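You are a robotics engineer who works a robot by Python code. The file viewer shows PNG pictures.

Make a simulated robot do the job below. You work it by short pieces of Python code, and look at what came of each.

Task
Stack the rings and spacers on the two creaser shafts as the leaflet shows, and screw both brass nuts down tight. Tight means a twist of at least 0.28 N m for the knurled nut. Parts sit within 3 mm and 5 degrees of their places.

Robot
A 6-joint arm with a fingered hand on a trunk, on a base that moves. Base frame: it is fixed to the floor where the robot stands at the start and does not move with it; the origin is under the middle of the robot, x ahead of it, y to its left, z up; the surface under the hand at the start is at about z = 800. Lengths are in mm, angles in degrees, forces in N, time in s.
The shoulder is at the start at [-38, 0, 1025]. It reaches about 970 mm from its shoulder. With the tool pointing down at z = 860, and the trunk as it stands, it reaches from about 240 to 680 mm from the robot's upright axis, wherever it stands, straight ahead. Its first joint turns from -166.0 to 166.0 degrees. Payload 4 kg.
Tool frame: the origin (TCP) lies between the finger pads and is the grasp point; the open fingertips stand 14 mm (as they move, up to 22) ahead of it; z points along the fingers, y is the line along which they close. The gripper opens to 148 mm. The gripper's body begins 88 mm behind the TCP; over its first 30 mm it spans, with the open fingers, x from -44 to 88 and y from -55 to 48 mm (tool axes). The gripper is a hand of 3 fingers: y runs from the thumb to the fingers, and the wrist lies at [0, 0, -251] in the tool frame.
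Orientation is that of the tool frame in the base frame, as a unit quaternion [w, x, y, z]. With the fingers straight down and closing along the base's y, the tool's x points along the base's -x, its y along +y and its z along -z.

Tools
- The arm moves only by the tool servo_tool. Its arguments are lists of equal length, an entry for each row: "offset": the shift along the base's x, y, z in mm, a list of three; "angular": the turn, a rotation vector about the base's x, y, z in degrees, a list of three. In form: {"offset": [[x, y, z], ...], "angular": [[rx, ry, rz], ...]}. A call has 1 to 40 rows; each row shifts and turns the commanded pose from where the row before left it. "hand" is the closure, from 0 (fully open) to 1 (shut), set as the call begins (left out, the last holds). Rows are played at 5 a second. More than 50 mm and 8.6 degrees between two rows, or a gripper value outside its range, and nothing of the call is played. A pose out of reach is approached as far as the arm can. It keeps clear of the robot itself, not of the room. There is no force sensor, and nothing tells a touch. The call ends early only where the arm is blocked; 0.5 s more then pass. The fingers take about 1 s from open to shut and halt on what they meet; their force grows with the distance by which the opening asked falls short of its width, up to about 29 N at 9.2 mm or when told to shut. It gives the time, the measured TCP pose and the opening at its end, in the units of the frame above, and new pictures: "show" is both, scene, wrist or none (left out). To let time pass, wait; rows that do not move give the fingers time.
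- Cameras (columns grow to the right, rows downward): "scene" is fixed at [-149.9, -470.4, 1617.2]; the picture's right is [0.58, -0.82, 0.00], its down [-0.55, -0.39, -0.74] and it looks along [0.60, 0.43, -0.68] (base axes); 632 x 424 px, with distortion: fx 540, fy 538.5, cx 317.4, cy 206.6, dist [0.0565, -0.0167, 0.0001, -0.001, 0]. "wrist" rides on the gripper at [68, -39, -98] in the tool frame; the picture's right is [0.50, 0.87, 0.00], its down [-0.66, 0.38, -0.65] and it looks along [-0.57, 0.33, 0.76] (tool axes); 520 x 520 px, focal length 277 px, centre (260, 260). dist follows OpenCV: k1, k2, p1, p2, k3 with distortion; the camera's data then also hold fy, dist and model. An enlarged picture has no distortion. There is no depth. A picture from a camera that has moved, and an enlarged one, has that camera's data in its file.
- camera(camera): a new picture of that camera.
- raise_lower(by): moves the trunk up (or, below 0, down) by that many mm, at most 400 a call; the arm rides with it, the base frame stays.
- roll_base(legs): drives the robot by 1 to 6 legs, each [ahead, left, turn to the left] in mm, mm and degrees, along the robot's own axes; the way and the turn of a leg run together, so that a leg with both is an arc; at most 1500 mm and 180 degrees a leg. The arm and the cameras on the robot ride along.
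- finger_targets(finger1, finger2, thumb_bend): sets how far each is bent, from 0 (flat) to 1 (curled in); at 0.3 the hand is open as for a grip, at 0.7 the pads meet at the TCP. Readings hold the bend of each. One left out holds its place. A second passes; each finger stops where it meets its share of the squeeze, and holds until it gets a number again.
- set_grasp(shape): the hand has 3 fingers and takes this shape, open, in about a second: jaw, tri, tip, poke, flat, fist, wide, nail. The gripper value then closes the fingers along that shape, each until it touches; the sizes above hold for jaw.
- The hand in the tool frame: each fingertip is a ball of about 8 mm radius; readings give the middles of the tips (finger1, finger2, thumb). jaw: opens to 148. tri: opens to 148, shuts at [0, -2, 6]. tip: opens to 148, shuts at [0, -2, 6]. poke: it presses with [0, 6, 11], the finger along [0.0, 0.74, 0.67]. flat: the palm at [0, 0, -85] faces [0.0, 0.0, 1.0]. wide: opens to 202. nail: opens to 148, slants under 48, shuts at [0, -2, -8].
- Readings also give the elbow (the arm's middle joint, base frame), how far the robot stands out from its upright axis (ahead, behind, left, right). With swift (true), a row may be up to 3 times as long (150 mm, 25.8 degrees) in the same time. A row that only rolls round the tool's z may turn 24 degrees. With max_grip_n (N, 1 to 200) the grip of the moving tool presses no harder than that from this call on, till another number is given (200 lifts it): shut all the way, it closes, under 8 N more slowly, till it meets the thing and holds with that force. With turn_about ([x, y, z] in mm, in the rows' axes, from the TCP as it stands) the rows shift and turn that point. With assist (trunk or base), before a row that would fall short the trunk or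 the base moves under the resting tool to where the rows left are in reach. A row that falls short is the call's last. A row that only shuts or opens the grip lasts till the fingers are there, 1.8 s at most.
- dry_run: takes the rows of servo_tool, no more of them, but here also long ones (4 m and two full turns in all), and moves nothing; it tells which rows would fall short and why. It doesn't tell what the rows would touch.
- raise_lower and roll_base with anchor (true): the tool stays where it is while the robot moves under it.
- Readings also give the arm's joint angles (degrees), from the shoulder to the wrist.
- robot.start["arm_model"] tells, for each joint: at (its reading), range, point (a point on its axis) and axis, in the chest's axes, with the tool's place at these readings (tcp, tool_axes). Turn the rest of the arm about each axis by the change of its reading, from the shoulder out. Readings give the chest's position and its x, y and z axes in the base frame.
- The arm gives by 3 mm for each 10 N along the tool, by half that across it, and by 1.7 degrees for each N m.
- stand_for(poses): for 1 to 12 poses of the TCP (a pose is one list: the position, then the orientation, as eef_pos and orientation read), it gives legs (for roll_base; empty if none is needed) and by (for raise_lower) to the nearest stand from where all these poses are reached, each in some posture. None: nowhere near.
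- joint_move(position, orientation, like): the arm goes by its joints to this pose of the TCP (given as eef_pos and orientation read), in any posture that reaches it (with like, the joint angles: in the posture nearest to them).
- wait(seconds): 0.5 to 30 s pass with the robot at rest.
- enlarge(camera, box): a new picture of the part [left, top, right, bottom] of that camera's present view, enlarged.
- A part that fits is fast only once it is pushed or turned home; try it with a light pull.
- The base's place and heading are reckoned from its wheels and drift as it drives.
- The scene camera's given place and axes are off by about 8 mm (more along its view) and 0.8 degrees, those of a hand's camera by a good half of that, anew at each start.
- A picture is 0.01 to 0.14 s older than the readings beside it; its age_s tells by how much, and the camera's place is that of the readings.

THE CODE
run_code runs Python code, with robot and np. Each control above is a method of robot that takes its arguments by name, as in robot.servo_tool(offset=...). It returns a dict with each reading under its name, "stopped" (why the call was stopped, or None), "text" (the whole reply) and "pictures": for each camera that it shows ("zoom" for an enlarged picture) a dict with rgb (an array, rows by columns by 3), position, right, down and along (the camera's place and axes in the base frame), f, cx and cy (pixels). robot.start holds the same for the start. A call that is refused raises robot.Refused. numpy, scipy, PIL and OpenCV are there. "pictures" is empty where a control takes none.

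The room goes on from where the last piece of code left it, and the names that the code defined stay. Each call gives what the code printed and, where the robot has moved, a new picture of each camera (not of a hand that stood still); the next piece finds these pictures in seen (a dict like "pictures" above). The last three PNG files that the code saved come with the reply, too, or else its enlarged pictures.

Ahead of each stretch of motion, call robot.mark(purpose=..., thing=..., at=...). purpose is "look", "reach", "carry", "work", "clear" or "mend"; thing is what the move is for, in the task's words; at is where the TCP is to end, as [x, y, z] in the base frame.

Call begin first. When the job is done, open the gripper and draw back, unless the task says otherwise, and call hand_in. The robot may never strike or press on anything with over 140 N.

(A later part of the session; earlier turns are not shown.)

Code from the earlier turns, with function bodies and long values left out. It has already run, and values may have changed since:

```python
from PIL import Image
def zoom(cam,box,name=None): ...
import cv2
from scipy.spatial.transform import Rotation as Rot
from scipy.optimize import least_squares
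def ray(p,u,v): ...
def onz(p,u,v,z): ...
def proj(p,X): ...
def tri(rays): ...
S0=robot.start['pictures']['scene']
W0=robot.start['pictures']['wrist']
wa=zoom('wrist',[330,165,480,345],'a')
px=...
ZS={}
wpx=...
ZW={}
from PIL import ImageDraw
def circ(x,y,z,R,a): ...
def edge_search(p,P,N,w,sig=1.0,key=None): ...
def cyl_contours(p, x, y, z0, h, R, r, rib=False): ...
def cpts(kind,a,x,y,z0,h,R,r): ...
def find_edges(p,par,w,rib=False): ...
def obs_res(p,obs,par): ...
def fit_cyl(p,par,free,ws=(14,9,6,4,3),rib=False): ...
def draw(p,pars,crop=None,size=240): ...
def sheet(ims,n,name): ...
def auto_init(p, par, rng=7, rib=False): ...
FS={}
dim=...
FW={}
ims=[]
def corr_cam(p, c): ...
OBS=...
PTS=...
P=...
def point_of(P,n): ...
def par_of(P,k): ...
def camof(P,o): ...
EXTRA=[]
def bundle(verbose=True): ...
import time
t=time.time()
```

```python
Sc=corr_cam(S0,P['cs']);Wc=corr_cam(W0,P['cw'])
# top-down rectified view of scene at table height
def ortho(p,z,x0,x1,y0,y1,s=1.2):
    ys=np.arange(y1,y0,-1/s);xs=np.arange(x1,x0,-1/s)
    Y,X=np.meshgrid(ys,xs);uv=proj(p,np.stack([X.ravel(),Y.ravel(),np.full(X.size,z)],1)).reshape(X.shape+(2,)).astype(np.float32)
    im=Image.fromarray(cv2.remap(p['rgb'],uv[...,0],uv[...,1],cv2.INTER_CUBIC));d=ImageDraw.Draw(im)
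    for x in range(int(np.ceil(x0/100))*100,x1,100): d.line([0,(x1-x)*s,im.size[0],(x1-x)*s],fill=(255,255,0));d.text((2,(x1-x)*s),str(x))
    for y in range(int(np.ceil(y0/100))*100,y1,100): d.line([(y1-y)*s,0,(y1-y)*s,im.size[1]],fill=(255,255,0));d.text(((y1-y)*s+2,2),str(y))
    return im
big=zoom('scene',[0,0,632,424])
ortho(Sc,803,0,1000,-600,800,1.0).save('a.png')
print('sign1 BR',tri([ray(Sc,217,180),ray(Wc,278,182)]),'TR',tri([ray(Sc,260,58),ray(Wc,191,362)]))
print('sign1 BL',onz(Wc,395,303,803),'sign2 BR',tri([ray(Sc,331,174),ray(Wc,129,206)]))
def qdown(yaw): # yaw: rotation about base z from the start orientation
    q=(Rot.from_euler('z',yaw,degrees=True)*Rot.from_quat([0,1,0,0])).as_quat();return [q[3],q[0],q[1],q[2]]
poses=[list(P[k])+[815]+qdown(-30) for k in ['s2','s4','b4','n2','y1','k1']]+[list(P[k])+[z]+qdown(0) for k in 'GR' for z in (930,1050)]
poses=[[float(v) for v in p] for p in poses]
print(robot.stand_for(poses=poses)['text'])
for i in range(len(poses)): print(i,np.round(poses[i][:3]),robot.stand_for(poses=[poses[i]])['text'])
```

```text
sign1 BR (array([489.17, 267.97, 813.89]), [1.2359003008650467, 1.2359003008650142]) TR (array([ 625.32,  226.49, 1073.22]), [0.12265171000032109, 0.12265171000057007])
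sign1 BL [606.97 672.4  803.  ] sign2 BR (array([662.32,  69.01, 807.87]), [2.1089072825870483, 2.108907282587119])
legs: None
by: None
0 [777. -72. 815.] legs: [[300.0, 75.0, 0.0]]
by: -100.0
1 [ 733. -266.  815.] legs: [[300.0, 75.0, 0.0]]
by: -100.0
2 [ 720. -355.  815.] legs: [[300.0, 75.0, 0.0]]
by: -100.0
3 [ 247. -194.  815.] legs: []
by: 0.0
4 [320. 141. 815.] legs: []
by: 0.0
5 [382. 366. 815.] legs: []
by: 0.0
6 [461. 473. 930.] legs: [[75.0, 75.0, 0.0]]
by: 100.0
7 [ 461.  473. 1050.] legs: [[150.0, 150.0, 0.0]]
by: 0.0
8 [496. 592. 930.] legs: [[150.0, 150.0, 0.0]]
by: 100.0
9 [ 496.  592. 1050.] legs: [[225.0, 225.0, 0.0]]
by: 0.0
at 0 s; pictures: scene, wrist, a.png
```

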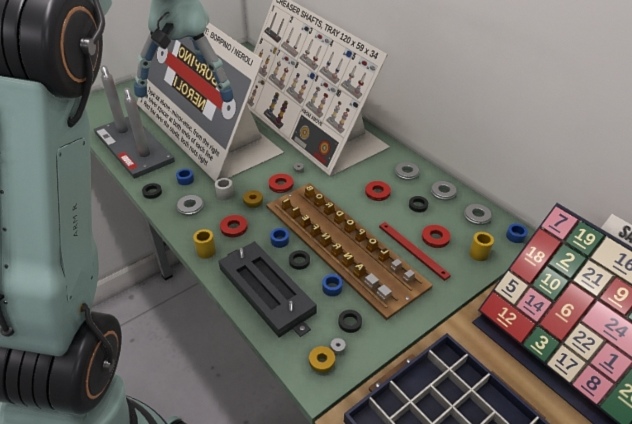

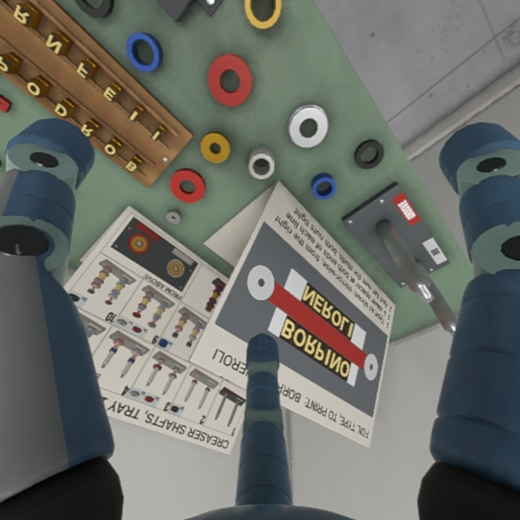

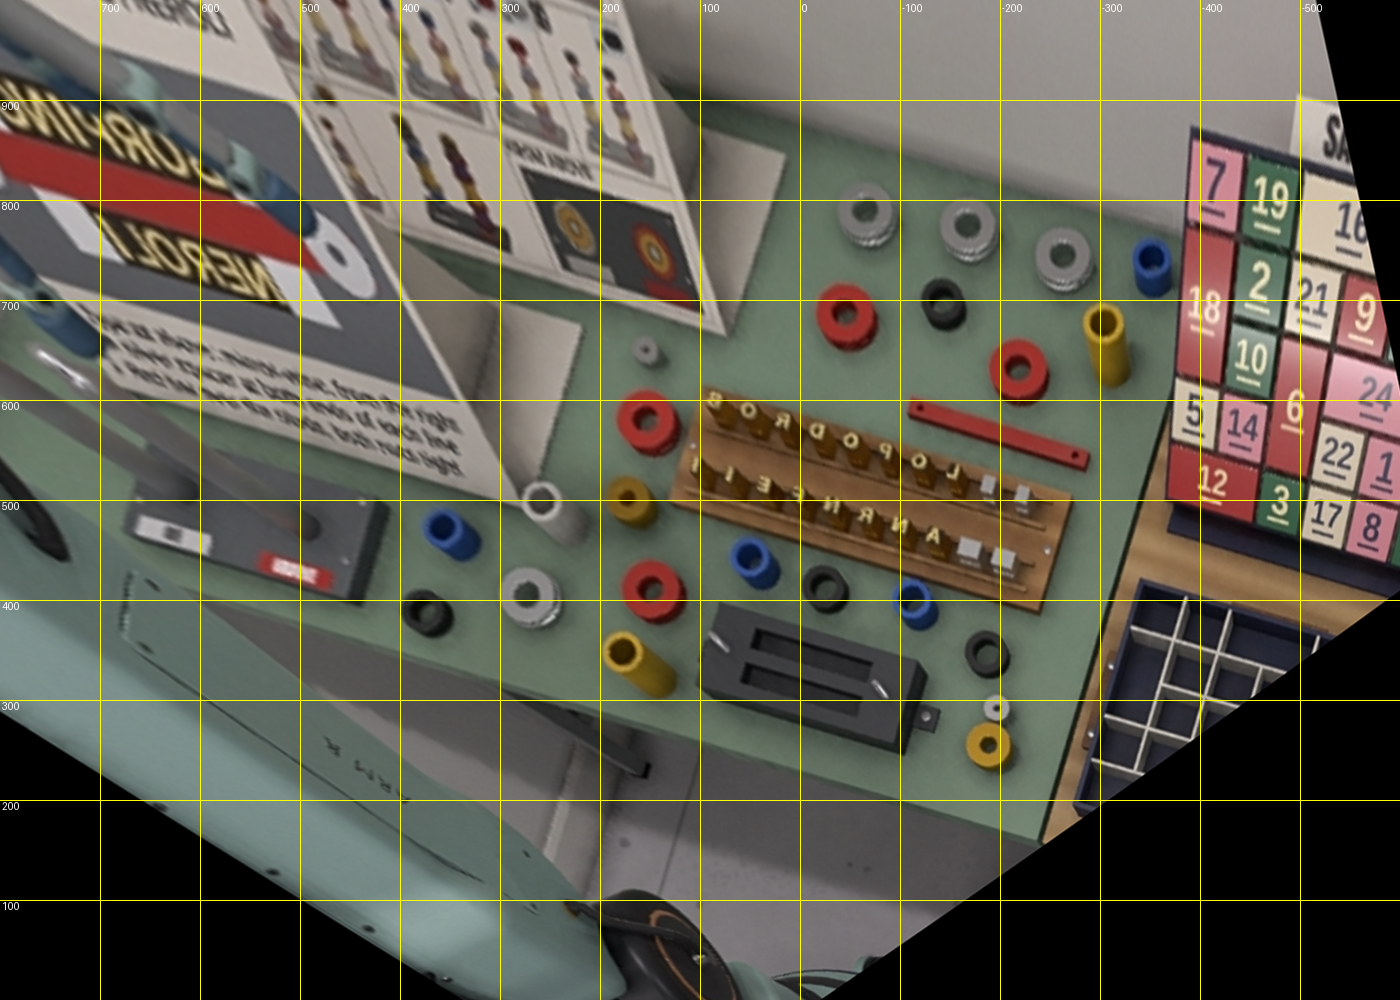

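```python
cur=np.array(robot.start['eef_pos'])
def dr(X,yaw=0):
    r=robot.dry_run(offset=[[float(v) for v in np.array(X)-cur]],angular=[[0,0,float(yaw)]]);return r
for n,X,yaw in [('s2',[777,-72,815],-30),('r3',[676,-51,815],-30),('b4',[720,-355,815],-50),('G',[461,473,1030],0),('R',[496,592,1030],0),('R',[496,592,930],0),('x',[700,0,815],-30),('x',[720,0,815],-30),('x',[740,0,815],-30),('x',[760,0,815],-30),('x',[680,0,1030],-30),('x',[720,0,1030],-30)]:
    r=dr(X,yaw);print(n,X,r['text'],'\n')
print(r.keys())
```

```text
s2 [777, -72, 815] would fall short: row 1 (row 1: the arm is stretched; short by 152.0 mm and 9.0 degrees; no clear posture reaches the last pose from here; it does with the base 200.0 mm ahead and 0.0 to the left; with assist the robot looks for a place from which the rows are in reach)
fingertips at the last pose, as now bent (base frame): [[736.0, -1.0, 809.0], [859.0, -72.0, 809.0], [736.0, -143.0, 809.0]] 

r3 [676, -51, 815] every row is in reach
fingertips at the last pose, as now bent (base frame): [[635.0, 20.0, 809.0], [758.0, -51.0, 809.0], [635.0, -122.0, 809.0]] 

b4 [720, -355, 815] would fall short: row 1 (row 1: the arm is stretched; short by 175.0 mm and 12.0 degrees; no clear posture reaches the last pose from here; it does with the base 200.0 mm ahead and 0.0 to the left; with assist the robot looks for a place from which the rows are in reach)
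fingertips at the last pose, as now bent (base frame): [[706.0, -274.0, 809.0], [797.0, -383.0, 809.0], [657.0, -408.0, 809.0]] 

G [461, 473, 1030] would fall short: row 1 (row 1: the arm is stretched; short by 13.0 mm and 0.0 degrees; the last pose is in reach with the trunk moved by 50.0 mm; with assist the robot looks for a place from which the rows are in reach)
fingertips at the last pose, as now bent (base frame): [[390.0, 514.0, 1024.0], [532.0, 514.0, 1024.0], [461.0, 391.0, 1024.0]] 

R [496, 592, 1030] would fall short: row 1 (row 1: the arm is stretched; short by 165.0 mm and 0.0 degrees; no clear posture reaches the last pose from here; it does with the base 141.0 mm ahead and 141.0 to the left; with assist the robot looks for a place from which the rows are in reach)
fingertips at the last pose, as now bent (base frame): [[425.0, 633.0, 1024.0], [567.0, 633.0, 1024.0], [496.0, 510.0, 1024.0]] 

R [496, 592, 930] would fall short: row 1 (row 1: the arm is stretched; short by 139.0 mm and 0.0 degrees; no clear posture reaches the last pose from here; it does with the base 141.0 mm ahead and 141.0 to the left; with assist the robot looks for a place from which the rows are in reach)
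fingertips at the last pose, as now bent (base frame): [[425.0, 633.0, 924.0], [567.0, 633.0, 924.0], [496.0, 510.0, 924.0]] 

x [700, 0, 815] would fall short: row 1 (row 1: the arm is stretched; short by 25.0 mm and 2.0 degrees; no clear posture reaches the last pose from here; it does with the base 100.0 mm ahead and 0.0 to the left; it does with the tool turned by [8.0, -29.0, 0.0] degrees about the base axes; with assist the robot looks for a place from which the rows are in reach)
fingertips at the last pose, as now bent (base frame): [[659.0, 71.0, 809.0], [782.0, 0.0, 809.0], [659.0, -71.0, 809.0]] 

x [720, 0, 815] would fall short: row 1 (row 1: the arm is stretched; short by 59.0 mm and 4.0 degrees; no clear posture reaches the last pose from here; it does with the base 100.0 mm ahead and 0.0 to the left; it does with the tool turned by [8.0, -29.0, 0.0] degrees about the base axes; with assist the robot looks for a place from which the rows are in reach)
fingertips at the last pose, as now bent (base frame): [[679.0, 71.0, 809.0], [802.0, 0.0, 809.0], [679.0, -71.0, 809.0]] 

x [740, 0, 815] would fall short: row 1 (row 1: the arm is stretched; short by 91.0 mm and 6.0 degrees; no clear posture reaches the last pose from here; it does with the base 200.0 mm ahead and 0.0 to the left; it does with the tool turned by [8.0, -29.0, 0.0] degrees about the base axes; with assist the robot looks for a place from which the rows are in reach)
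fingertips at the last pose, as now bent (base frame): [[699.0, 71.0, 809.0], [822.0, 0.0, 809.0], [699.0, -71.0, 809.0]] 

x [760, 0, 815] would fall short: row 1 (row 1: the arm is stretched; short by 122.0 mm and 7.0 degrees; no clear posture reaches the last pose from here; it does with the base 200.0 mm ahead and 0.0 to the left; with assist the robot looks for a place from which the rows are in reach)
fingertips at the last pose, as now bent (base frame): [[719.0, 71.0, 809.0], [842.0, 0.0, 809.0], [719.0, -71.0, 809.0]] 

x [680, 0, 1030] would fall short: row 1 (row 1: the arm is stretched; short by 60.0 mm and 5.0 degrees; the last pose is in reach with the trunk moved by 100.0 mm; with assist the robot looks for a place from which the rows are in reach)
fingertips at the last pose, as now bent (base frame): [[639.0, 71.0, 1024.0], [762.0, 0.0, 1024.0], [639.0, -71.0, 1024.0]] 

x [720, 0, 1030] would fall short: row 1 (row 1: the arm is stretched; short by 115.0 mm and 9.0 degrees; no clear posture reaches the last pose from here; it does with the base 200.0 mm ahead and 0.0 to the left; with assist the robot looks for a place from which the rows are in reach)
fingertips at the last pose, as now bent (base frame): [[679.0, 71.0, 1024.0], [802.0, 0.0, 1024.0], [679.0, -71.0, 1024.0]] 

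dict_keys(['stopped', 'text', 'would fall short', 'fingertips at the last pose, as now bent (base frame)', 'pictures'])
at 0 s; pictures: scene, wrist
```

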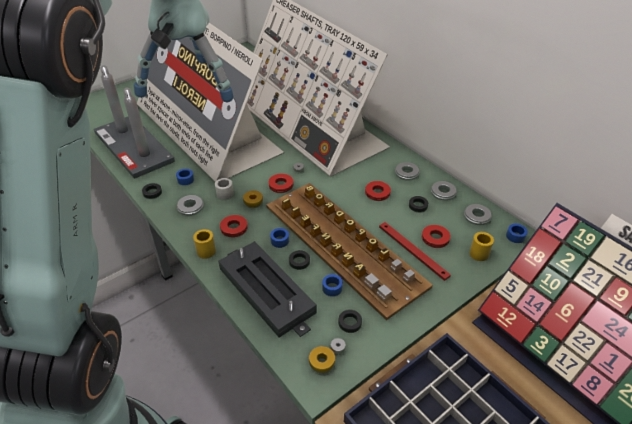

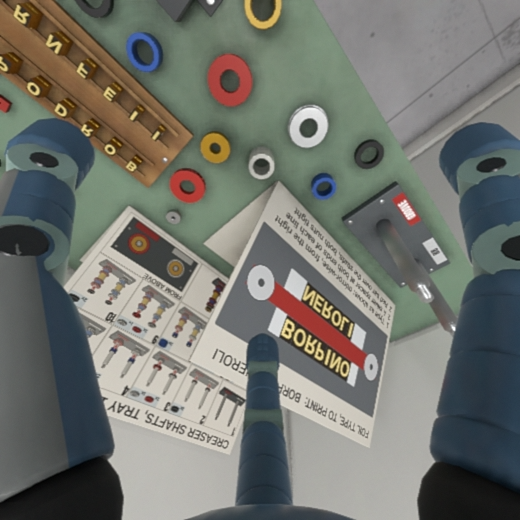

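```python
import re
for z in (600,700,812,880,930,1030,1100):
    out=[]
    for x in range(640,761,10):
        t=dr([x,0,z],-30)['text']
        m=re.search(r'trunk moved by (-?[\d.]+)',t)
        out.append((x,'ok' if 'every row' in t else (m.group(1) if m else '-')))
    print(z,out)
a=zoom('scene',[0,200,330,424],'a');b=zoom('scene',[110,354,215,424],'b')
```

```text
600 [(640, 'ok'), (650, 'ok'), (660, 'ok'), (670, '-50.0'), (680, '-100.0'), (690, '-100.0'), (700, '-150.0'), (710, '-150.0'), (720, '-150.0'), (730, '-150.0'), (740, '-150.0'), (750, '-150.0'), (760, '-')]
700 [(640, 'ok'), (650, 'ok'), (660, 'ok'), (670, 'ok'), (680, 'ok'), (690, '-100.0'), (700, '-150.0'), (710, '-'), (720, '-'), (730, '-'), (740, '-150.0'), (750, '-150.0'), (760, '-')]
812 [(640, 'ok'), (650, 'ok'), (660, 'ok'), (670, 'ok'), (680, 'ok'), (690, '50.0'), (700, '-'), (710, '-'), (720, '-'), (730, '-'), (740, '-'), (750, '-'), (760, '-')]
880 [(640, 'ok'), (650, 'ok'), (660, 'ok'), (670, 'ok'), (680, 'ok'), (690, '100.0'), (700, '100.0'), (710, '-'), (720, '-'), (730, '-'), (740, '-'), (750, '-'), (760, '-')]
930 [(640, 'ok'), (650, 'ok'), (660, 'ok'), (670, 'ok'), (680, '50.0'), (690, '100.0'), (700, '-'), (710, '-'), (720, '-'), (730, '-'), (740, '-'), (750, '-'), (760, '-')]
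1030 [(640, 'ok'), (650, '50.0'), (660, '50.0'), (670, '100.0'), (680, '100.0'), (690, '-'), (700, '-'), (710, '-'), (720, '-'), (730, '-'), (740, '-'), (750, '-'), (760, '-')]
1100 [(640, '100.0'), (650, '100.0'), (660, '100.0'), (670, '-'), (680, '-'), (690, '-'), (700, '-'), (710, '-'), (720, '-'), (730, '-'), (740, '-'), (750, '-'), (760, '-')]
at 0 s; pictures: scene, wrist, a.png, b.png
```

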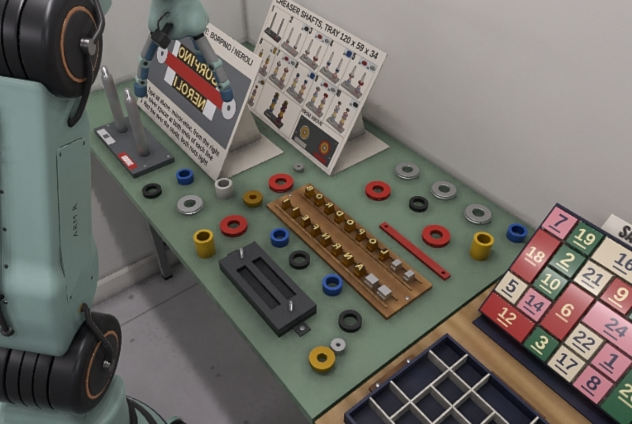

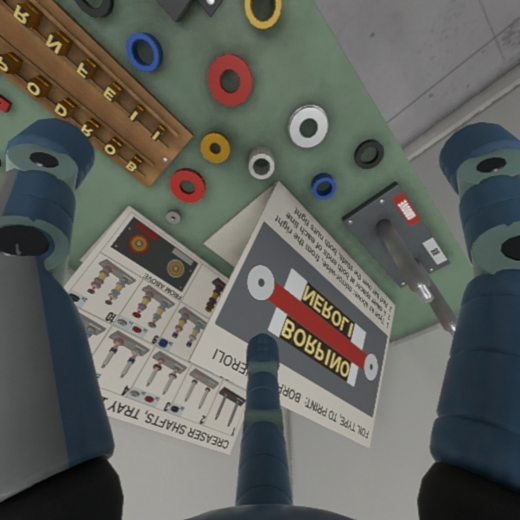

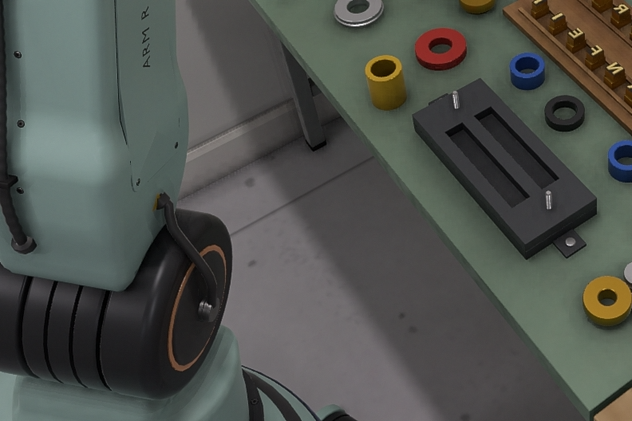

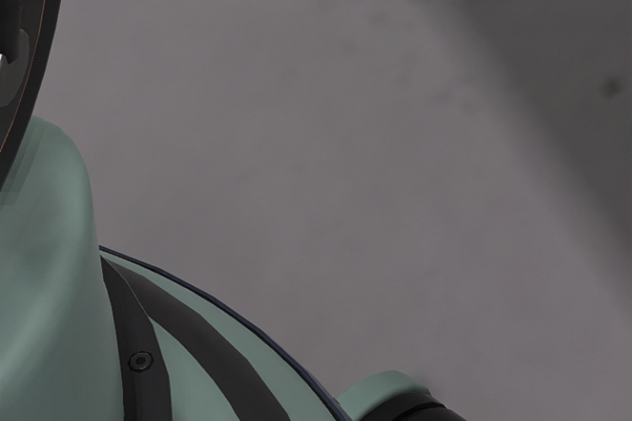

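```python
for z in (815,840,900,1030):
  for ang in (0,45,-60):
    out=[]
    for rr in range(300,159,-20):
        X=[-38+rr*np.cos(np.radians(ang)),rr*np.sin(np.radians(ang)),z]
        r=robot.dry_run(offset=[[float(X[0]-cur[0]),float(X[1]-cur[1]),0],[0,0,float(z-cur[2])]],angular=[[0,0,float(ang-30)],[0,0,0]]);t=r['text']
        out.append((rr,'ok' if 'every row' in t else t[22:75]))
        if 'every row' not in t: break
    print(z,ang,out[-1])
a=zoom('scene',[120,0,250,130],'a');b=zoom('scene',[450,170,590,290],'b');c=zoom('scene',[215,215,375,385],'c')
```

```text
815 0 (260, '2 (row 2: joint 3 at its end (1 is at the shoulder); ')
815 45 (260, '2 (row 2: joint 3 at its end (1 is at the shoulder); ')
815 -60 (300, "1, 2 (row 1: the arm would meet the robot's body; sho")
840 0 (260, '2 (row 2: joint 3 at its end (1 is at the shoulder); ')
840 45 (260, '2 (row 2: joint 3 at its end (1 is at the shoulder); ')
840 -60 (300, "1, 2 (row 1: the arm would meet the robot's body; sho")
900 0 (240, '2 (row 2: joint 3 at its end (1 is at the shoulder); ')
900 45 (240, '2 (row 2: joint 3 at its end (1 is at the shoulder); ')
900 -60 (300, "1, 2 (row 1: the arm would meet the robot's body; sho")
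1030 0 (160, 'ok')
1030 45 (160, 'ok')
1030 -60 (300, "1, 2 (row 1: the arm would meet the robot's body; sho")
at 0 s; pictures: scene, wrist, a.png, b.png, c.png
```

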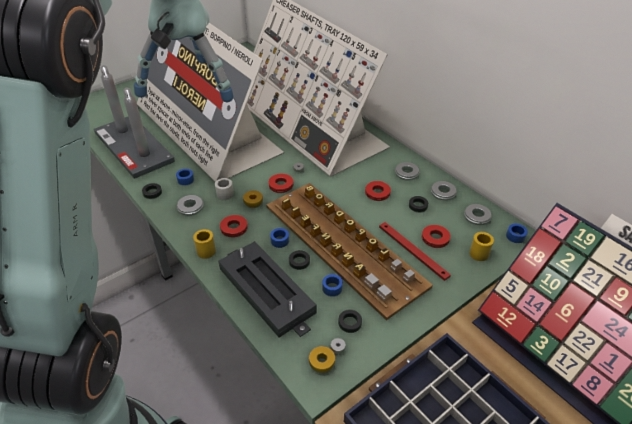

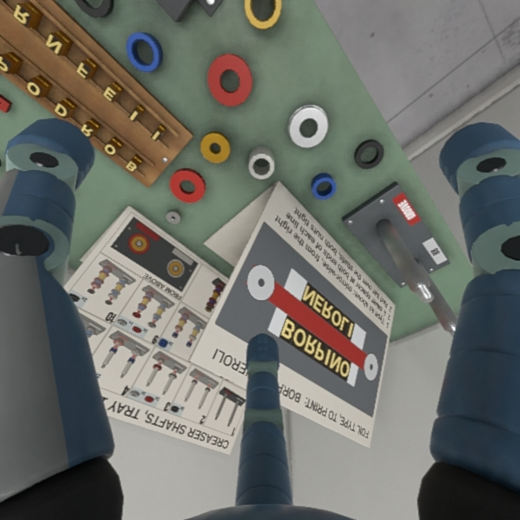

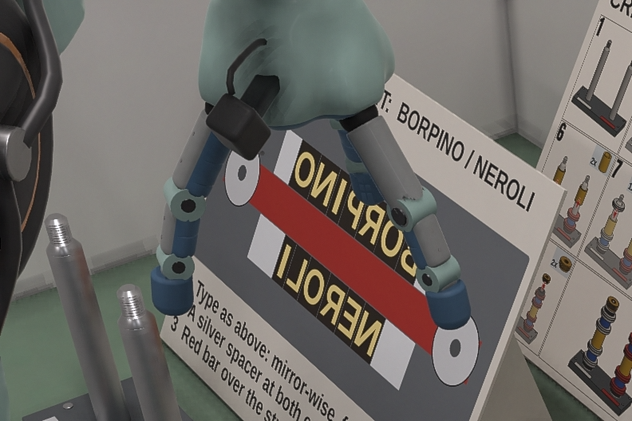

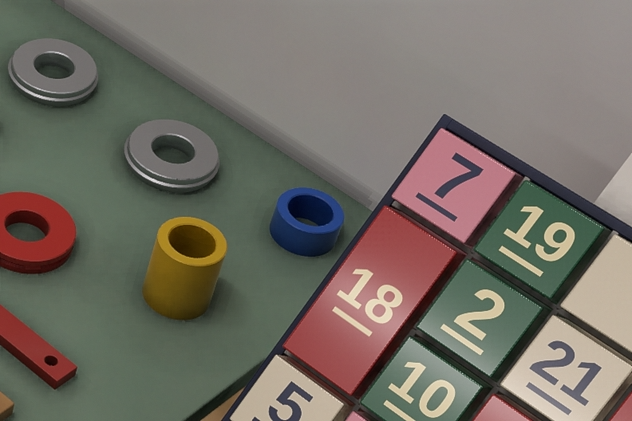

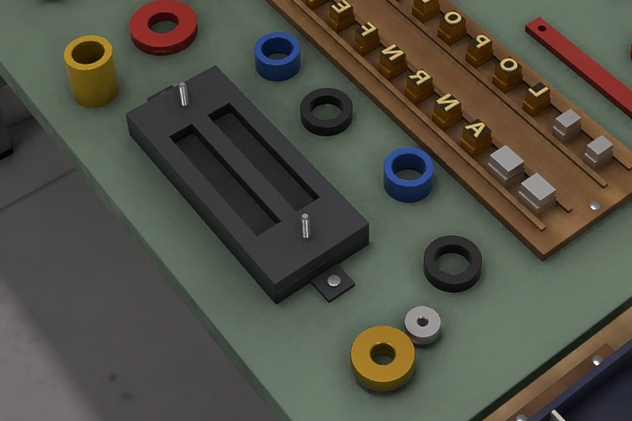

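```python
for z in (830,1100):
  for ang in (-20,-40,-50,-60,-75,-90,60,90):
    out=[]
    for rr in (290,350,450,600):
        X=[-38+rr*np.cos(np.radians(ang)),rr*np.sin(np.radians(ang)),z]
        M=[-38+450*np.cos(np.radians(ang/2)),450*np.sin(np.radians(ang/2)),1100]
        M2=[X[0],X[1],1100]
        r=robot.dry_run(offset=[[float(v) for v in np.array(M)-cur],[float(v) for v in np.array(M2)-M],[0,0,float(z-1100)]],angular=[[0,0,float(ang/2-30)],[0,0,float(ang/2)],[0,0,0]]);t=r['text']
        out.append((rr,'ok' if 'every row' in t else t[18:70]))
    print(z,ang,out)
```

```text
830 -20 [(290, 'ok'), (350, 'ok'), (450, 'ok'), (600, 'ok')]
830 -40 [(290, "row 2, 3 (row 2: the arm would meet the robot's body"), (350, 'ok'), (450, 'ok'), (600, 'ok')]
830 -50 [(290, "row 2, 3 (row 2: the arm would meet the robot's body"), (350, 'ok'), (450, 'ok'), (600, 'ok')]
830 -60 [(290, "row 2, 3 (row 2: the arm would meet the robot's body"), (350, 'ok'), (450, 'ok'), (600, 'ok')]
830 -75 [(290, "row 2, 3 (row 2: the arm would meet the robot's body"), (350, 'ok'), (450, 'ok'), (600, 'ok')]
830 -90 [(290, "row 2 (row 2: the arm would meet the robot's body; s"), (350, 'ok'), (450, 'ok'), (600, 'ok')]
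830 60 [(290, "row 3 (row 3: the arm would meet the robot's body; s"), (350, "row 2, 3 (row 2: the arm would meet the robot's body"), (450, "row 2, 3 (row 2: the arm would meet the robot's body"), (600, 'ok')]
830 90 [(290, "row 2, 3 (row 2: the arm would meet the robot's body"), (350, "row 2, 3 (row 2: the arm would meet the robot's body"), (450, "row 2, 3 (row 2: the arm would meet the robot's body"), (600, "row 2, 3 (row 2: the arm would meet the robot's body")]
1100 -20 [(290, 'ok'), (350, 'ok'), (450, 'ok'), (600, 'ok')]
1100 -40 [(290, "row 2, 3 (row 2: the arm would meet the robot's body"), (350, 'ok'), (450, 'ok'), (600, 'ok')]
1100 -50 [(290, "row 2, 3 (row 2: the arm would meet the robot's body"), (350, 'ok'), (450, 'ok'), (600, 'ok')]
1100 -60 [(290, "row 2, 3 (row 2: the arm would meet the robot's body"), (350, 'ok'), (450, 'ok'), (600, 'ok')]
1100 -75 [(290, "row 2, 3 (row 2: the arm would meet the robot's body"), (350, 'ok'), (450, 'ok'), (600, 'ok')]
1100 -90 [(290, "row 2, 3 (row 2: the arm would meet the robot's body"), (350, 'ok'), (450, 'ok'), (600, 'ok')]
1100 60 [(290, 'ok'), (350, "row 2, 3 (row 2: the arm would meet the robot's body"), (450, "row 2, 3 (row 2: the arm would meet the robot's body"), (600, 'ok')]
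1100 90 [(290, "row 2, 3 (row 2: the arm would meet the robot's body"), (350, "row 2, 3 (row 2: the arm would meet the robot's body"), (450, "row 2, 3 (row 2: the arm would meet the robot's body"), (600, "row 2, 3 (row 2: the arm would meet the robot's body")]
at 0 s; pictures: scene, wrist
```

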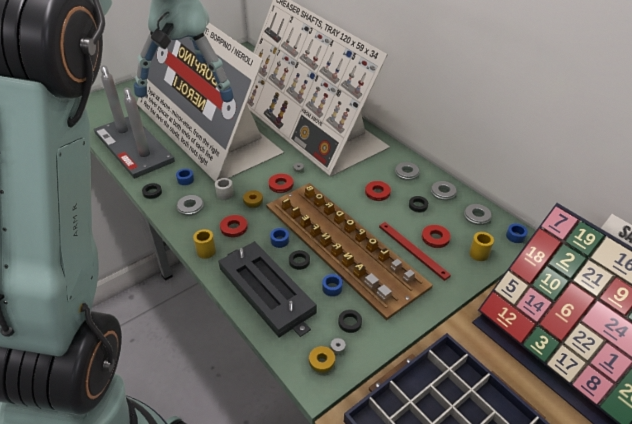

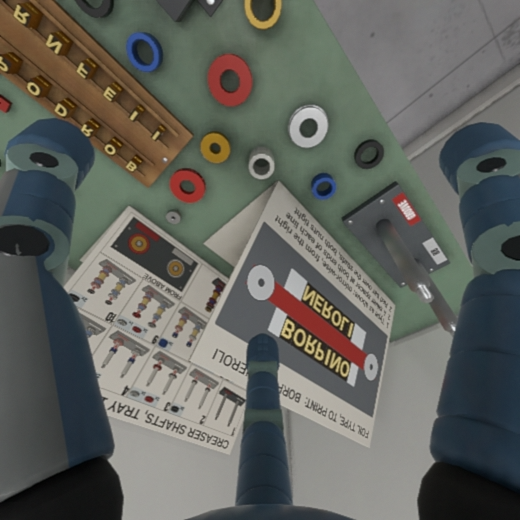

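```python
def drA(X,yaw,sh=(73,200),via_z=1050):
    X=np.array(X,float)-[sh[0],sh[1],0]
    r=robot.dry_run(offset=[[float(X[0]-cur[0]),float(X[1]-cur[1]),float(via_z-cur[2])],[0,0,float(X[2]-via_z)]],angular=[[0,0,float(yaw)],[0,0,0]]);t=r['text']
    return 'ok' if 'every row' in t else t[18:110]
for k in 'GR':
    print(k,[(yaw,drA(np.r_[P[k],915],yaw)) for yaw in (-120,-60,0,60,100)])
for k in ['k1','k2','k3','b1','b2','r1','r2','s1','y1','n1']:
    print(k,[(yaw,drA(np.r_[P[k],822],yaw,via_z=1000)) for yaw in (-60,0)])
```

```text
G [(-120, 'ok'), (-60, 'ok'), (0, 'ok'), (60, 'ok'), (100, 'ok')]
R [(-120, 'ok'), (-60, 'ok'), (0, 'ok'), (60, 'ok'), (100, 'ok')]
k1 [(-60, 'ok'), (0, 'ok')]
k2 [(-60, 'ok'), (0, 'ok')]
k3 [(-60, 'ok'), (0, 'ok')]
b1 [(-60, 'ok'), (0, 'ok')]
b2 [(-60, 'ok'), (0, 'ok')]
r1 [(-60, 'ok'), (0, 'ok')]
r2 [(-60, 'ok'), (0, 'ok')]
s1 [(-60, 'ok'), (0, 'ok')]
y1 [(-60, 'ok'), (0, 'ok')]
n1 [(-60, 'ok'), (0, 'ok')]
at 0 s; pictures: scene, wrist
```

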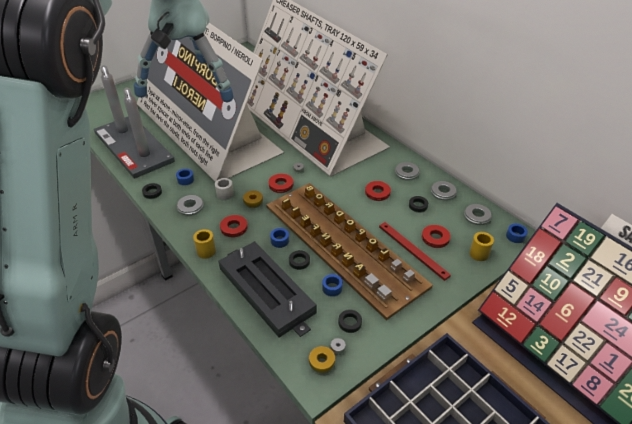

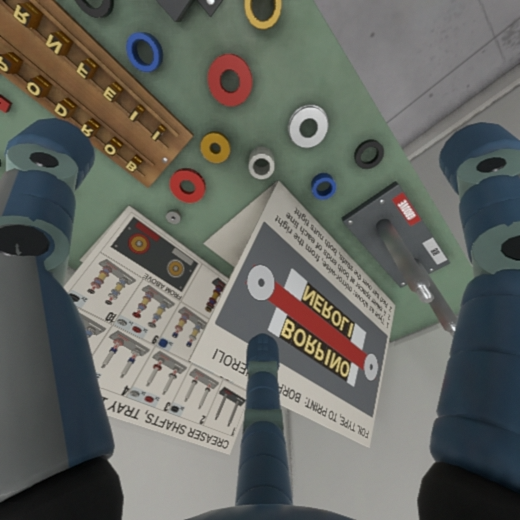

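```python
robot.mark(purpose='reach',thing='first black spacer',at=[473,387,1140])
st=robot.roll_base(legs=[[73,200,0]]);print(st['text'])
```

```text
t: 2.7
eef_pos: [473.1, 388.3, 1138.9]
orientation: [0.0, -0.001, 1.0, 0.0]
gripper_width: 147.9
shape: jaw
bend: [0.3, 0.3, 0.3]
fingertips: [[71.4, 41.0, 5.8], [-70.7, 41.0, 6.1], [0.1, -82.0, 5.7]]
joint angles: [-27.4, 4.4, 0.0, 80.2, -5.0, 85.8, -62.7]
elbow: [165.2, 232.1, 1376.3]
trunk travel left (down, up): [-175.0, 142.0]
robot x, y, heading: [75.9, 200.6, -0.1]
stands out: [483.0, 313.0, 340.0, 260.0]
chest position: [5.9, 199.8, 1031.7]
chest axes: [[0.9823, 0.0024, -0.1875], [-0.0025, 1.0, -0.0002], [0.1875, 0.0007, 0.9823]]
at 3 s; pictures: scene, wrist
```

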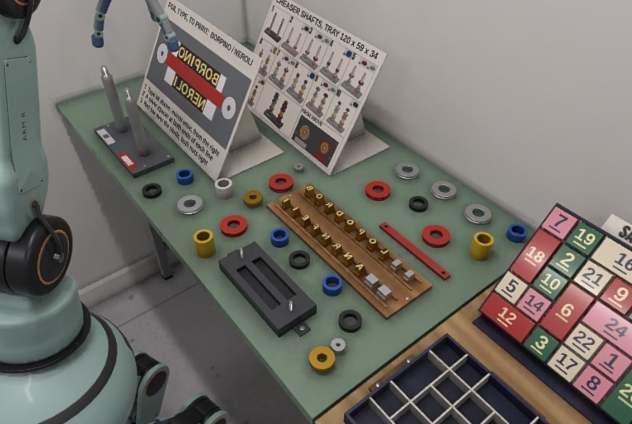

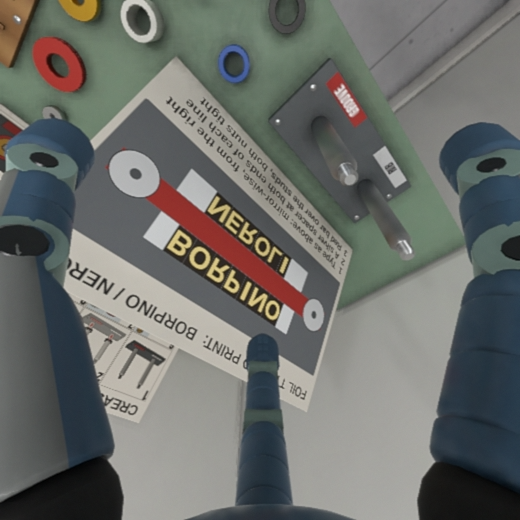

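```python
def zoom_at(cam,X,rad_mm,base,minhalf=44):
    q=corr_cam(base,P['c'+cam[0]]);c=proj(q,X)[0];dist=(np.array(X)-q['position'])@q['along']
    H,W=base['rgb'].shape[:2]
    if dist<20 or not(5<c[0]<W-5 and 5<c[1]<H-5): return None
    cosang=dist/np.linalg.norm(np.array(X)-q['position'])
    h=int(min(max(minhalf,rad_mm*q['f']/dist/cosang),min(W,H)/2))
    l=int(np.clip(c[0]-h,0,W-2*h));t=int(np.clip(c[1]-h,0,H-2*h))
    return zoom(cam,[l,t,l+2*h,t+2*h])
def wview(view,names,rng=3,add=True,show=True):
    base=robot.camera(camera='wrist')['pictures']['wrist'];ims=[];res={}
    for k in names:
        par=par_of(P,k);z=zoom_at('wrist',par[:3]+[0,0,par[3]/2],par[4]+10,base)
        if z is None: print(k,'not in view');continue
        q=corr_cam(z,P['cw']);rib=k[0]=='s'
        p0=auto_init(q,par,rng=rng,rib=rib)
        p1,obs,e=fit_cyl(q,p0,[0,1],ws=(8,6,5),rib=rib)
        p2,obs,e2=fit_cyl(q,p1,[0,1,2],ws=(5,4,3),rib=rib)
        print(k,'dxy',p1[:2]-par[:2],round(e,2),'| free z',p2[:3]-par[:3],round(e2,2));res[k]=p1[:2]
        if add: OBS.append(dict(cam='w',p=z,view=view,name=k,obs=obs))
        c=q['rgb'];ims.append(draw(q,[p2]).resize((400,400)))
    if add and 'v'+view not in P: P['v'+view]=np.zeros(6)
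    if show and ims: sheet(ims,min(4,len(ims)),'a')
    return base,res
W1,_=wview('W1',['k1','b1','w','r1'],rng=6)
zg=zoom_at('wrist',point_of(P,'Gtop'),15,W1);zr=zoom_at('wrist',point_of(P,'Rtop'),15,W1)
zp=zoom('wrist',[265,50,445,230])
sheet([Image.fromarray(z['rgb']) for z in (zg,zr,zp)],3,'b')
for z,n in ((zg,'Gtop'),(zr,'Rtop')): print(proj(corr_cam(z,P['cw']),point_of(P,n)))
print(proj(corr_cam(zp,P['cw']),[point_of(P,'riv%d'%i) for i in range(3)]))
```

```text
k1 dxy [-2.59  0.85] 1.75 | free z [-2.59  0.77  0.86] 1.01
b1 dxy [-2.16  1.76] 0.25 | free z [-2.14  1.75 -0.12] 0.17
w dxy [-1.73  1.8 ] 0.16 | free z [-1.75  1.83  0.09] 0.12
r1 dxy [-1.46  2.58] 0.27 | free z [-1.16  2.21 -0.8 ] 0.14
[[265.5  260.64]]
[[261.31 261.07]]
[[ 29.89 208.77]
 [131.98 109.19]
 [351.5  424.44]]
at 3 s; pictures: a.png, b.png
```

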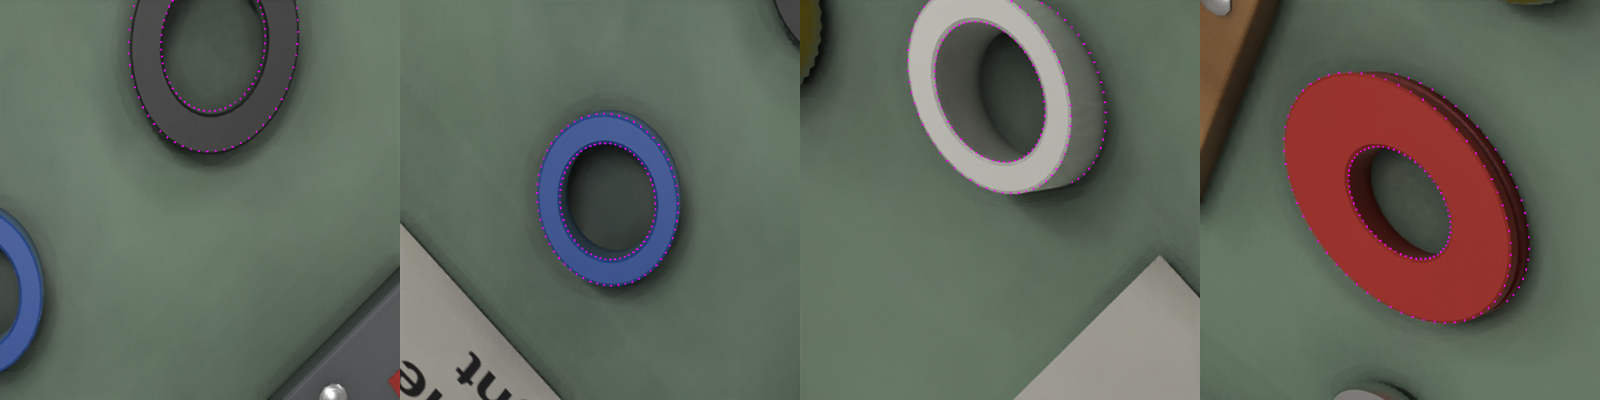

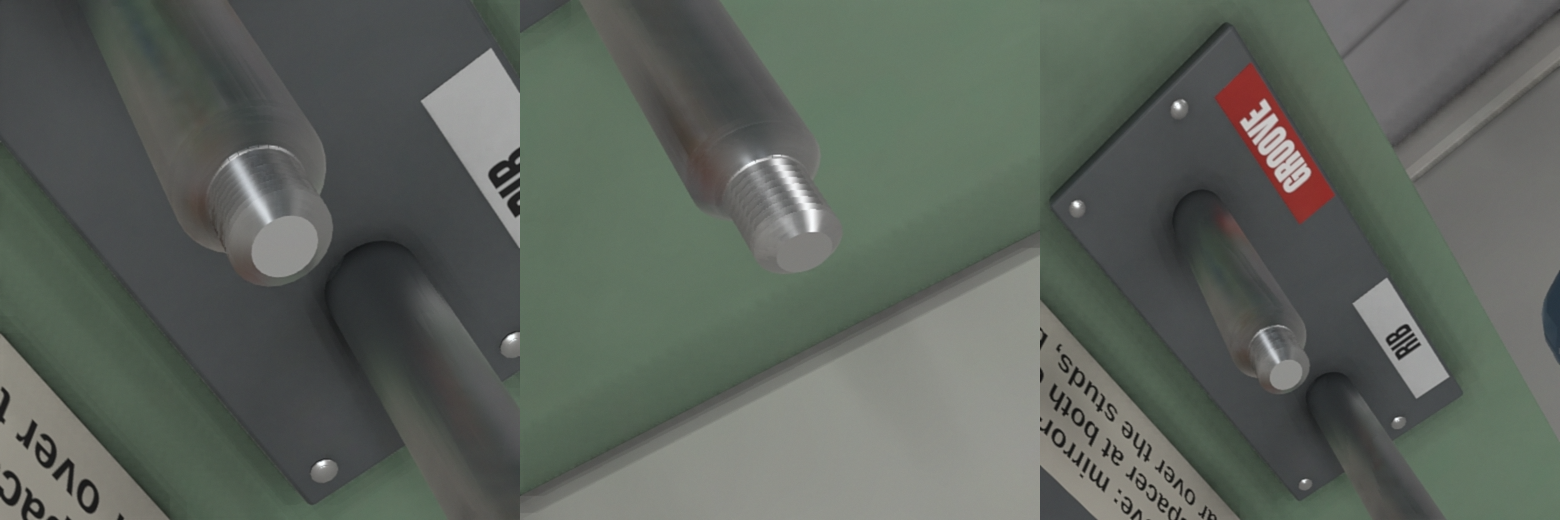

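```python
PTS+=[dict(cam='w',p=zg,view='W1',name='Gtop',uv=(284.5,246),sig=1),dict(cam='w',p=zr,view='W1',name='Rtop',uv=(284.5,251.5),sig=1)]
for i,uv in enumerate([(37,208.5),(139,108.5),(358.5,423)]): PTS.append(dict(cam='w',p=zp,view='W1',name='riv%d'%i,uv=uv,sig=1))
OBS=[o for o in OBS if not(o['view']=='W1' and o['name']=='k1')]
STAND={'W0':'0'};P['T0']=np.zeros(3);P['vW0']=np.zeros(6)
CC=np.array([450.,250,0])
def apply_T(q,T):
    Rm=Rot.from_euler('z',T[2],degrees=True).as_matrix();q=dict(q)
    q['position']=Rm@(q['position']-CC)+CC+[T[0],T[1],0]
    for k in('right','down','along'): q[k]=Rm@q[k]
    return q
def camof(P,o):
    q=corr_cam(o['p'],P['c'+o['cam']])
    if 'v'+o['view'] in P: q=corr_cam(q,P['v'+o['view']])
    if o['view'] in STAND: q=apply_T(q,P['T'+STAND[o['view']]])
    return q
EXTRA=[lambda Q: np.concatenate([Q[k]/[3,3,.3] for k in Q if k[0]=='T'])]
sd=bundle()
S1=robot.camera(camera='scene')['pictures']['scene']
a=zoom('scene',[0,260,250,424],'a');b=zoom('scene',[200,170,460,345],'b');c=zoom('scene',[40,0,300,190],'c')
ZSa,ZSb,ZSc=a,b,c
```

```text
cs [-3.16  3.76 -2.27 -0.41 -0.01  0.  ] +- [4.43 3.64 8.43 0.04 0.18 0.16]
cw [-0.7   0.92  0.63  0.52 -0.13 -0.55] +- [2.83 2.77 5.24 0.08 0.16 0.18]
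zt [803.05] +- [5.54]
G [457.02 473.96] +- [4.1  3.79]
R [492.02 593.66] +- [4.38 4.42]
ztop [995.34] +- [4.71]
zbase [818.63] +- [5.48]
riv0 [482.25 420.32] +- [4.14 3.62]
riv1 [424.44 437.24] +- [4.03 3.65]
riv2 [483.74 639.4 ] +- [4.48 4.69]
dk [10.8  20.96 12.94] +- [0.14 0.17 0.11]
db [19.35 19.02 12.86] +- [0.18 0.15 0.1 ]
dy [44.93 18.98 12.84] +- [0.4  0.16 0.12]
dr [10.68 28.51 12.83] +- [0.12 0.23 0.1 ]
ds [10.68 26.88 12.89] +- [0.13 0.22 0.11]
dw [31.77 18.98 12.85] +- [0.28 0.15 0.11]
dn [15.59 21.19  8.27] +- [0.42 0.21 0.15]
k1 [379.62 366.95] +- [3.88 3.38]
k2 [405.23 -28.38] +- [3.9  3.73]
k3 [ 341.43 -189.03] +- [4.05 4.49]
k4 [ 688.43 -144.31] +- [4.84 4.65]
b1 [454.64 338.05] +- [3.98 3.34]
b2 [427.5   38.59] +- [3.88 3.5 ]
b3 [ 387.31 -119.46] +- [3.97 4.14]
b4 [ 720.78 -352.19] +- [5.23 5.91]
y1 [318.46 141.67] +- [3.77 3.2 ]
y2 [ 630.77 -310.77] +- [4.8  5.51]
r1 [569.48 147.45] +- [4.23 3.41]
r2 [401.8  141.79] +- [3.82 3.24]
r3 [675.27 -48.53] +- [4.71 4.18]
r4 [ 621.39 -219.52] +- [4.64 4.96]
s1 [395.43 263.51] +- [3.83 3.2 ]
s2 [776.59 -68.45] +- [5.23 4.46]
s3 [ 762.04 -169.57] +- [5.22 4.92]
s4 [ 732.85 -263.41] +- [5.17 5.39]
w [470.75 230.36] +- [3.95 3.23]
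n1 [487.67 160.95] +- [3.98 3.29]
n2 [ 247.25 -193.76] +- [4.14 4.48]
vW1 [-0.03  0.12 -0.11  0.02 -0.02 -0.02] +- [0.3  0.28 0.28 0.05 0.05 0.05]
T0 [-1.72  1.23  0.27] +- [1.15 1.61 0.07]
vW0 [ 0.02 -0.11  0.11 -0.01  0.02  0.01] +- [0.3  0.28 0.28 0.05 0.05 0.05]
cost 130.20521363821138 4372
at 3 s; pictures: a.png, b.png, c.png
```

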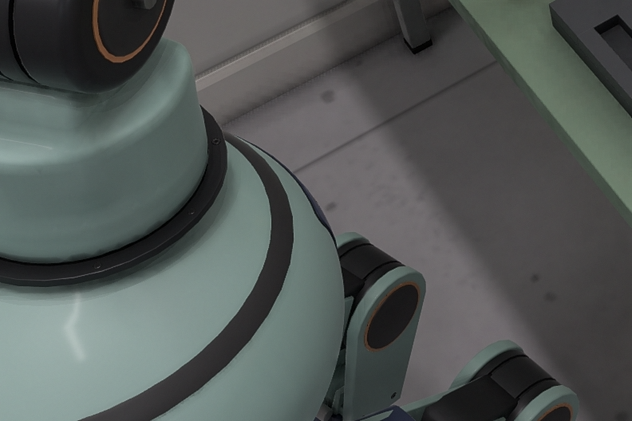

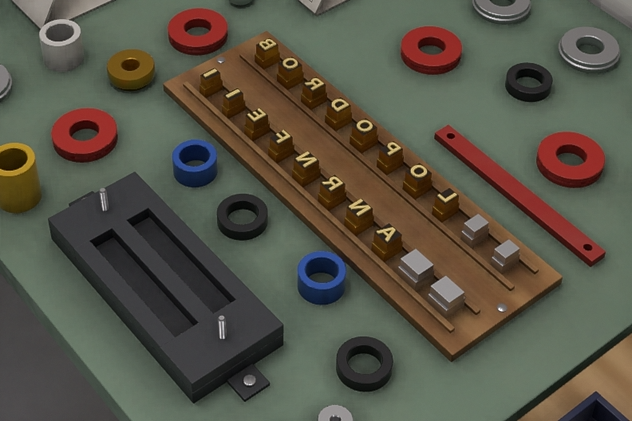

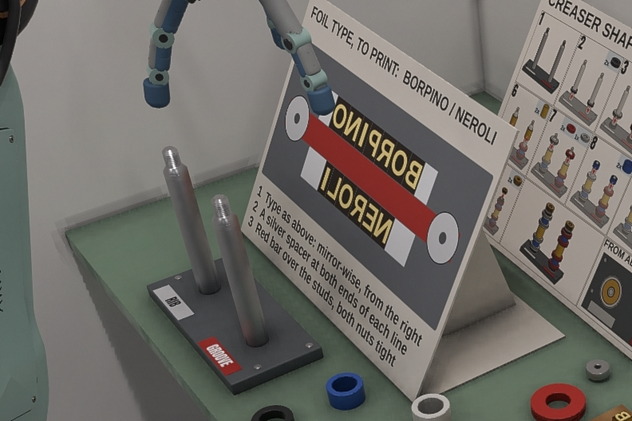

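```python
def sc(p): return corr_cam(p,P['cs'])
zt=P['zt'][0]
def height(p,top,bot):
    B=onz(p,*bot,zt);o,d=ray(p,*top);t=((B[:2]-o[:2])@d[:2])/(d[:2]@d[:2]);return (o+t*d)[2]-zt
qb=sc(ZSb)
hh=height(qb,(197,382),(195,401));ht=height(qb,(453,352),(452,361));print('holder h',hh,'tray h',ht,'type',height(qb,(450,302),(449,317)), 'stud',height(qb,(222,318),(222,338)))
OB={}
OB['holder']=(np.array([onz(qb,*u,zt+hh)[:2] for u in [(49,217),(135,171),(283,325),(197,382)]]),hh)
OB['tray']=(np.array([onz(qb,*u,zt+ht)[:2] for u in [(163,80),(266,30),(562,278),(453,352)]]),ht)
OB['type']=(np.array([onz(qb,*u,zt+ht+22)[:2] for u in [(198,74),(268,34),(522,250),(450,304)]]),ht+22)
OB['bar']=(np.array([onz(qb,*u,zt+6)[:2] for u in [(434,135),(447,124),(606,250),(592,261)]]),6)
OB['tab']=(np.array([onz(qb,*u,zt+3)[:2] for u in [(228,380),(254,364),(270,383),(244,400)]]),5)
qc=sc(ZS['shaftbase']);hp=P['zbase'][0]-zt
c1,c2,c3=[onz(qc,*u,zt+hp)[:2] for u in [(87,84),(315,353),(560,254)]]
OB['plate']=(np.array([c1,c2,c3,c1+c3-c2]),hp)
for k,v in OB.items(): print(k,v[0].round(0).tolist(),round(v[1],1))
nn=np.array([P['R'][1]-P['G'][1],P['G'][0]-P['R'][0]]);nn/=np.linalg.norm(nn);tt=np.array([-nn[1],nn[0]]);print(nn)
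def nt(X): return np.array([np.array(X)[:2]@nn,np.array(X)[:2]@tt])
q=sc(ZSc);w1=camof(P,dict(cam='w',p=W1,view='W1'))
for n,a_,b_ in [('BR',(416,394),(177,57)),('TR',(517,126),(50,272)),('TL',(308,-8),(308,412)),('BL',(241,237),(352,234))]:
    X,e=tri([ray(q,*a_),ray(w1,*b_)]);print('sign1',n,X,nt(X),e[0])
Sq=sc(S1)
for n,u in [('front R',(313,421)),('front L',(56,104)),('back R',(531,222)),('back',(390,133)),('sign2 BR',(331,175)),('sign2 foot',(388,147)),('sign1 foot',(284,153))]:
    X=onz(Sq,*u,zt);print(n,X,nt(X))
for k in px:
    if k in P: print(k,nt(P[k]),end='; ')
# trunk ball
qa=sc(ZSa);ch=np.array(st['chest position']);A=np.array(st['chest axes'])
sil=[(228,135),(280,160),(315,200),(335,240),(343,290),(340,350),(318,415)]
def f(v):
    C=ch+A[0]*v[0]+A[2]*v[1];return [np.linalg.norm(np.cross(C-o,d))-v[2] for o,d in (ray(qa,*u) for u in sil)]
s=least_squares(f,[30,-300,150]);print('\nball',s.x,s.fun,ch+A[0]*s.x[0]+A[2]*s.x[1])
```

```text
holder h 23.521328241972128 tray h 11.27758321218812 type 18.458933756025658 stud 24.78180679606419
holder [[302.0, 88.0], [382.0, 65.0], [324.0, -127.0], [248.0, -106.0]] 23.5
tray [[492.0, 126.0], [603.0, 91.0], [495.0, -274.0], [385.0, -239.0]] 11.3
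type [[498.0, 90.0], [579.0, 71.0], [484.0, -241.0], [406.0, -222.0]] 33.3
bar [[578.0, -109.0], [597.0, -111.0], [546.0, -288.0], [529.0, -284.0]] 6
tab [[273.0, -114.0], [295.0, -121.0], [289.0, -141.0], [266.0, -134.0]] 5
plate [[453.0, 657.0], [389.0, 437.0], [487.0, 406.0], [552.0, 626.0]] 15.6
[ 0.96 -0.28]
sign1 BR [486.98 272.6  816.77] [390.91 398.32] 3.480752817494816
sign1 TR [ 668.9   264.93 1041.9 ] [567.67 442.  ] 2.4155553414457622
sign1 TL [ 733.99  621.28 1074.74] [530.13 802.3 ] 0.3253154071964774
sign1 BL [567.85 626.92 834.75] [369.09 761.09] 2.6966565475869486
front R [ 157.56 -239.99  803.05] [ 218.58 -186.13]
front L [481.22 856.25 803.05] [221.58 956.89]
back R [ 781.34 -363.21  803.05] [ 851.88 -129.33]
back [894.69  44.73 803.05] [846.18 294.02]
sign2 BR [665.58  73.05 803.05] [618.33 256.91]
sign2 foot [839.14  18.66 803.05] [800.18 253.4 ]
sign1 foot [668.9  216.01 803.05] [581.39 395.05]
k1 [261.38 458.74]; k2 [396.91  86.49]; k3 [380.76 -85.62]; k4 [701.26  54.69]; b1 [341.5  452.06]; b2 [399.49 157.02]; b3 [405.27  -5.97]; b4 [ 790.65 -135.75]; y1 [265.9  225.35]; y2 [ 692.64 -121.26]; r1 [505.22 301.35]; r2 [345.86 248.86]; r3 [661.75 142.93]; r4 [658.02 -36.31]; s1 [305.58 363.89]; s2 [764.6  152.24]; s3 [779.01  51.11]; s4 [777.32 -47.16]; w [387.18 353.21]; n1 [422.9  291.34]; n2 [ 291.7  -116.58]; 
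ball [  28.87 -316.18  142.95] [-1.41  1.68  0.66  0.36 -1.54 -0.72  0.98] [-25.02 199.65 715.71]
at 3 s; pictures: none, as the robot has not moved
```

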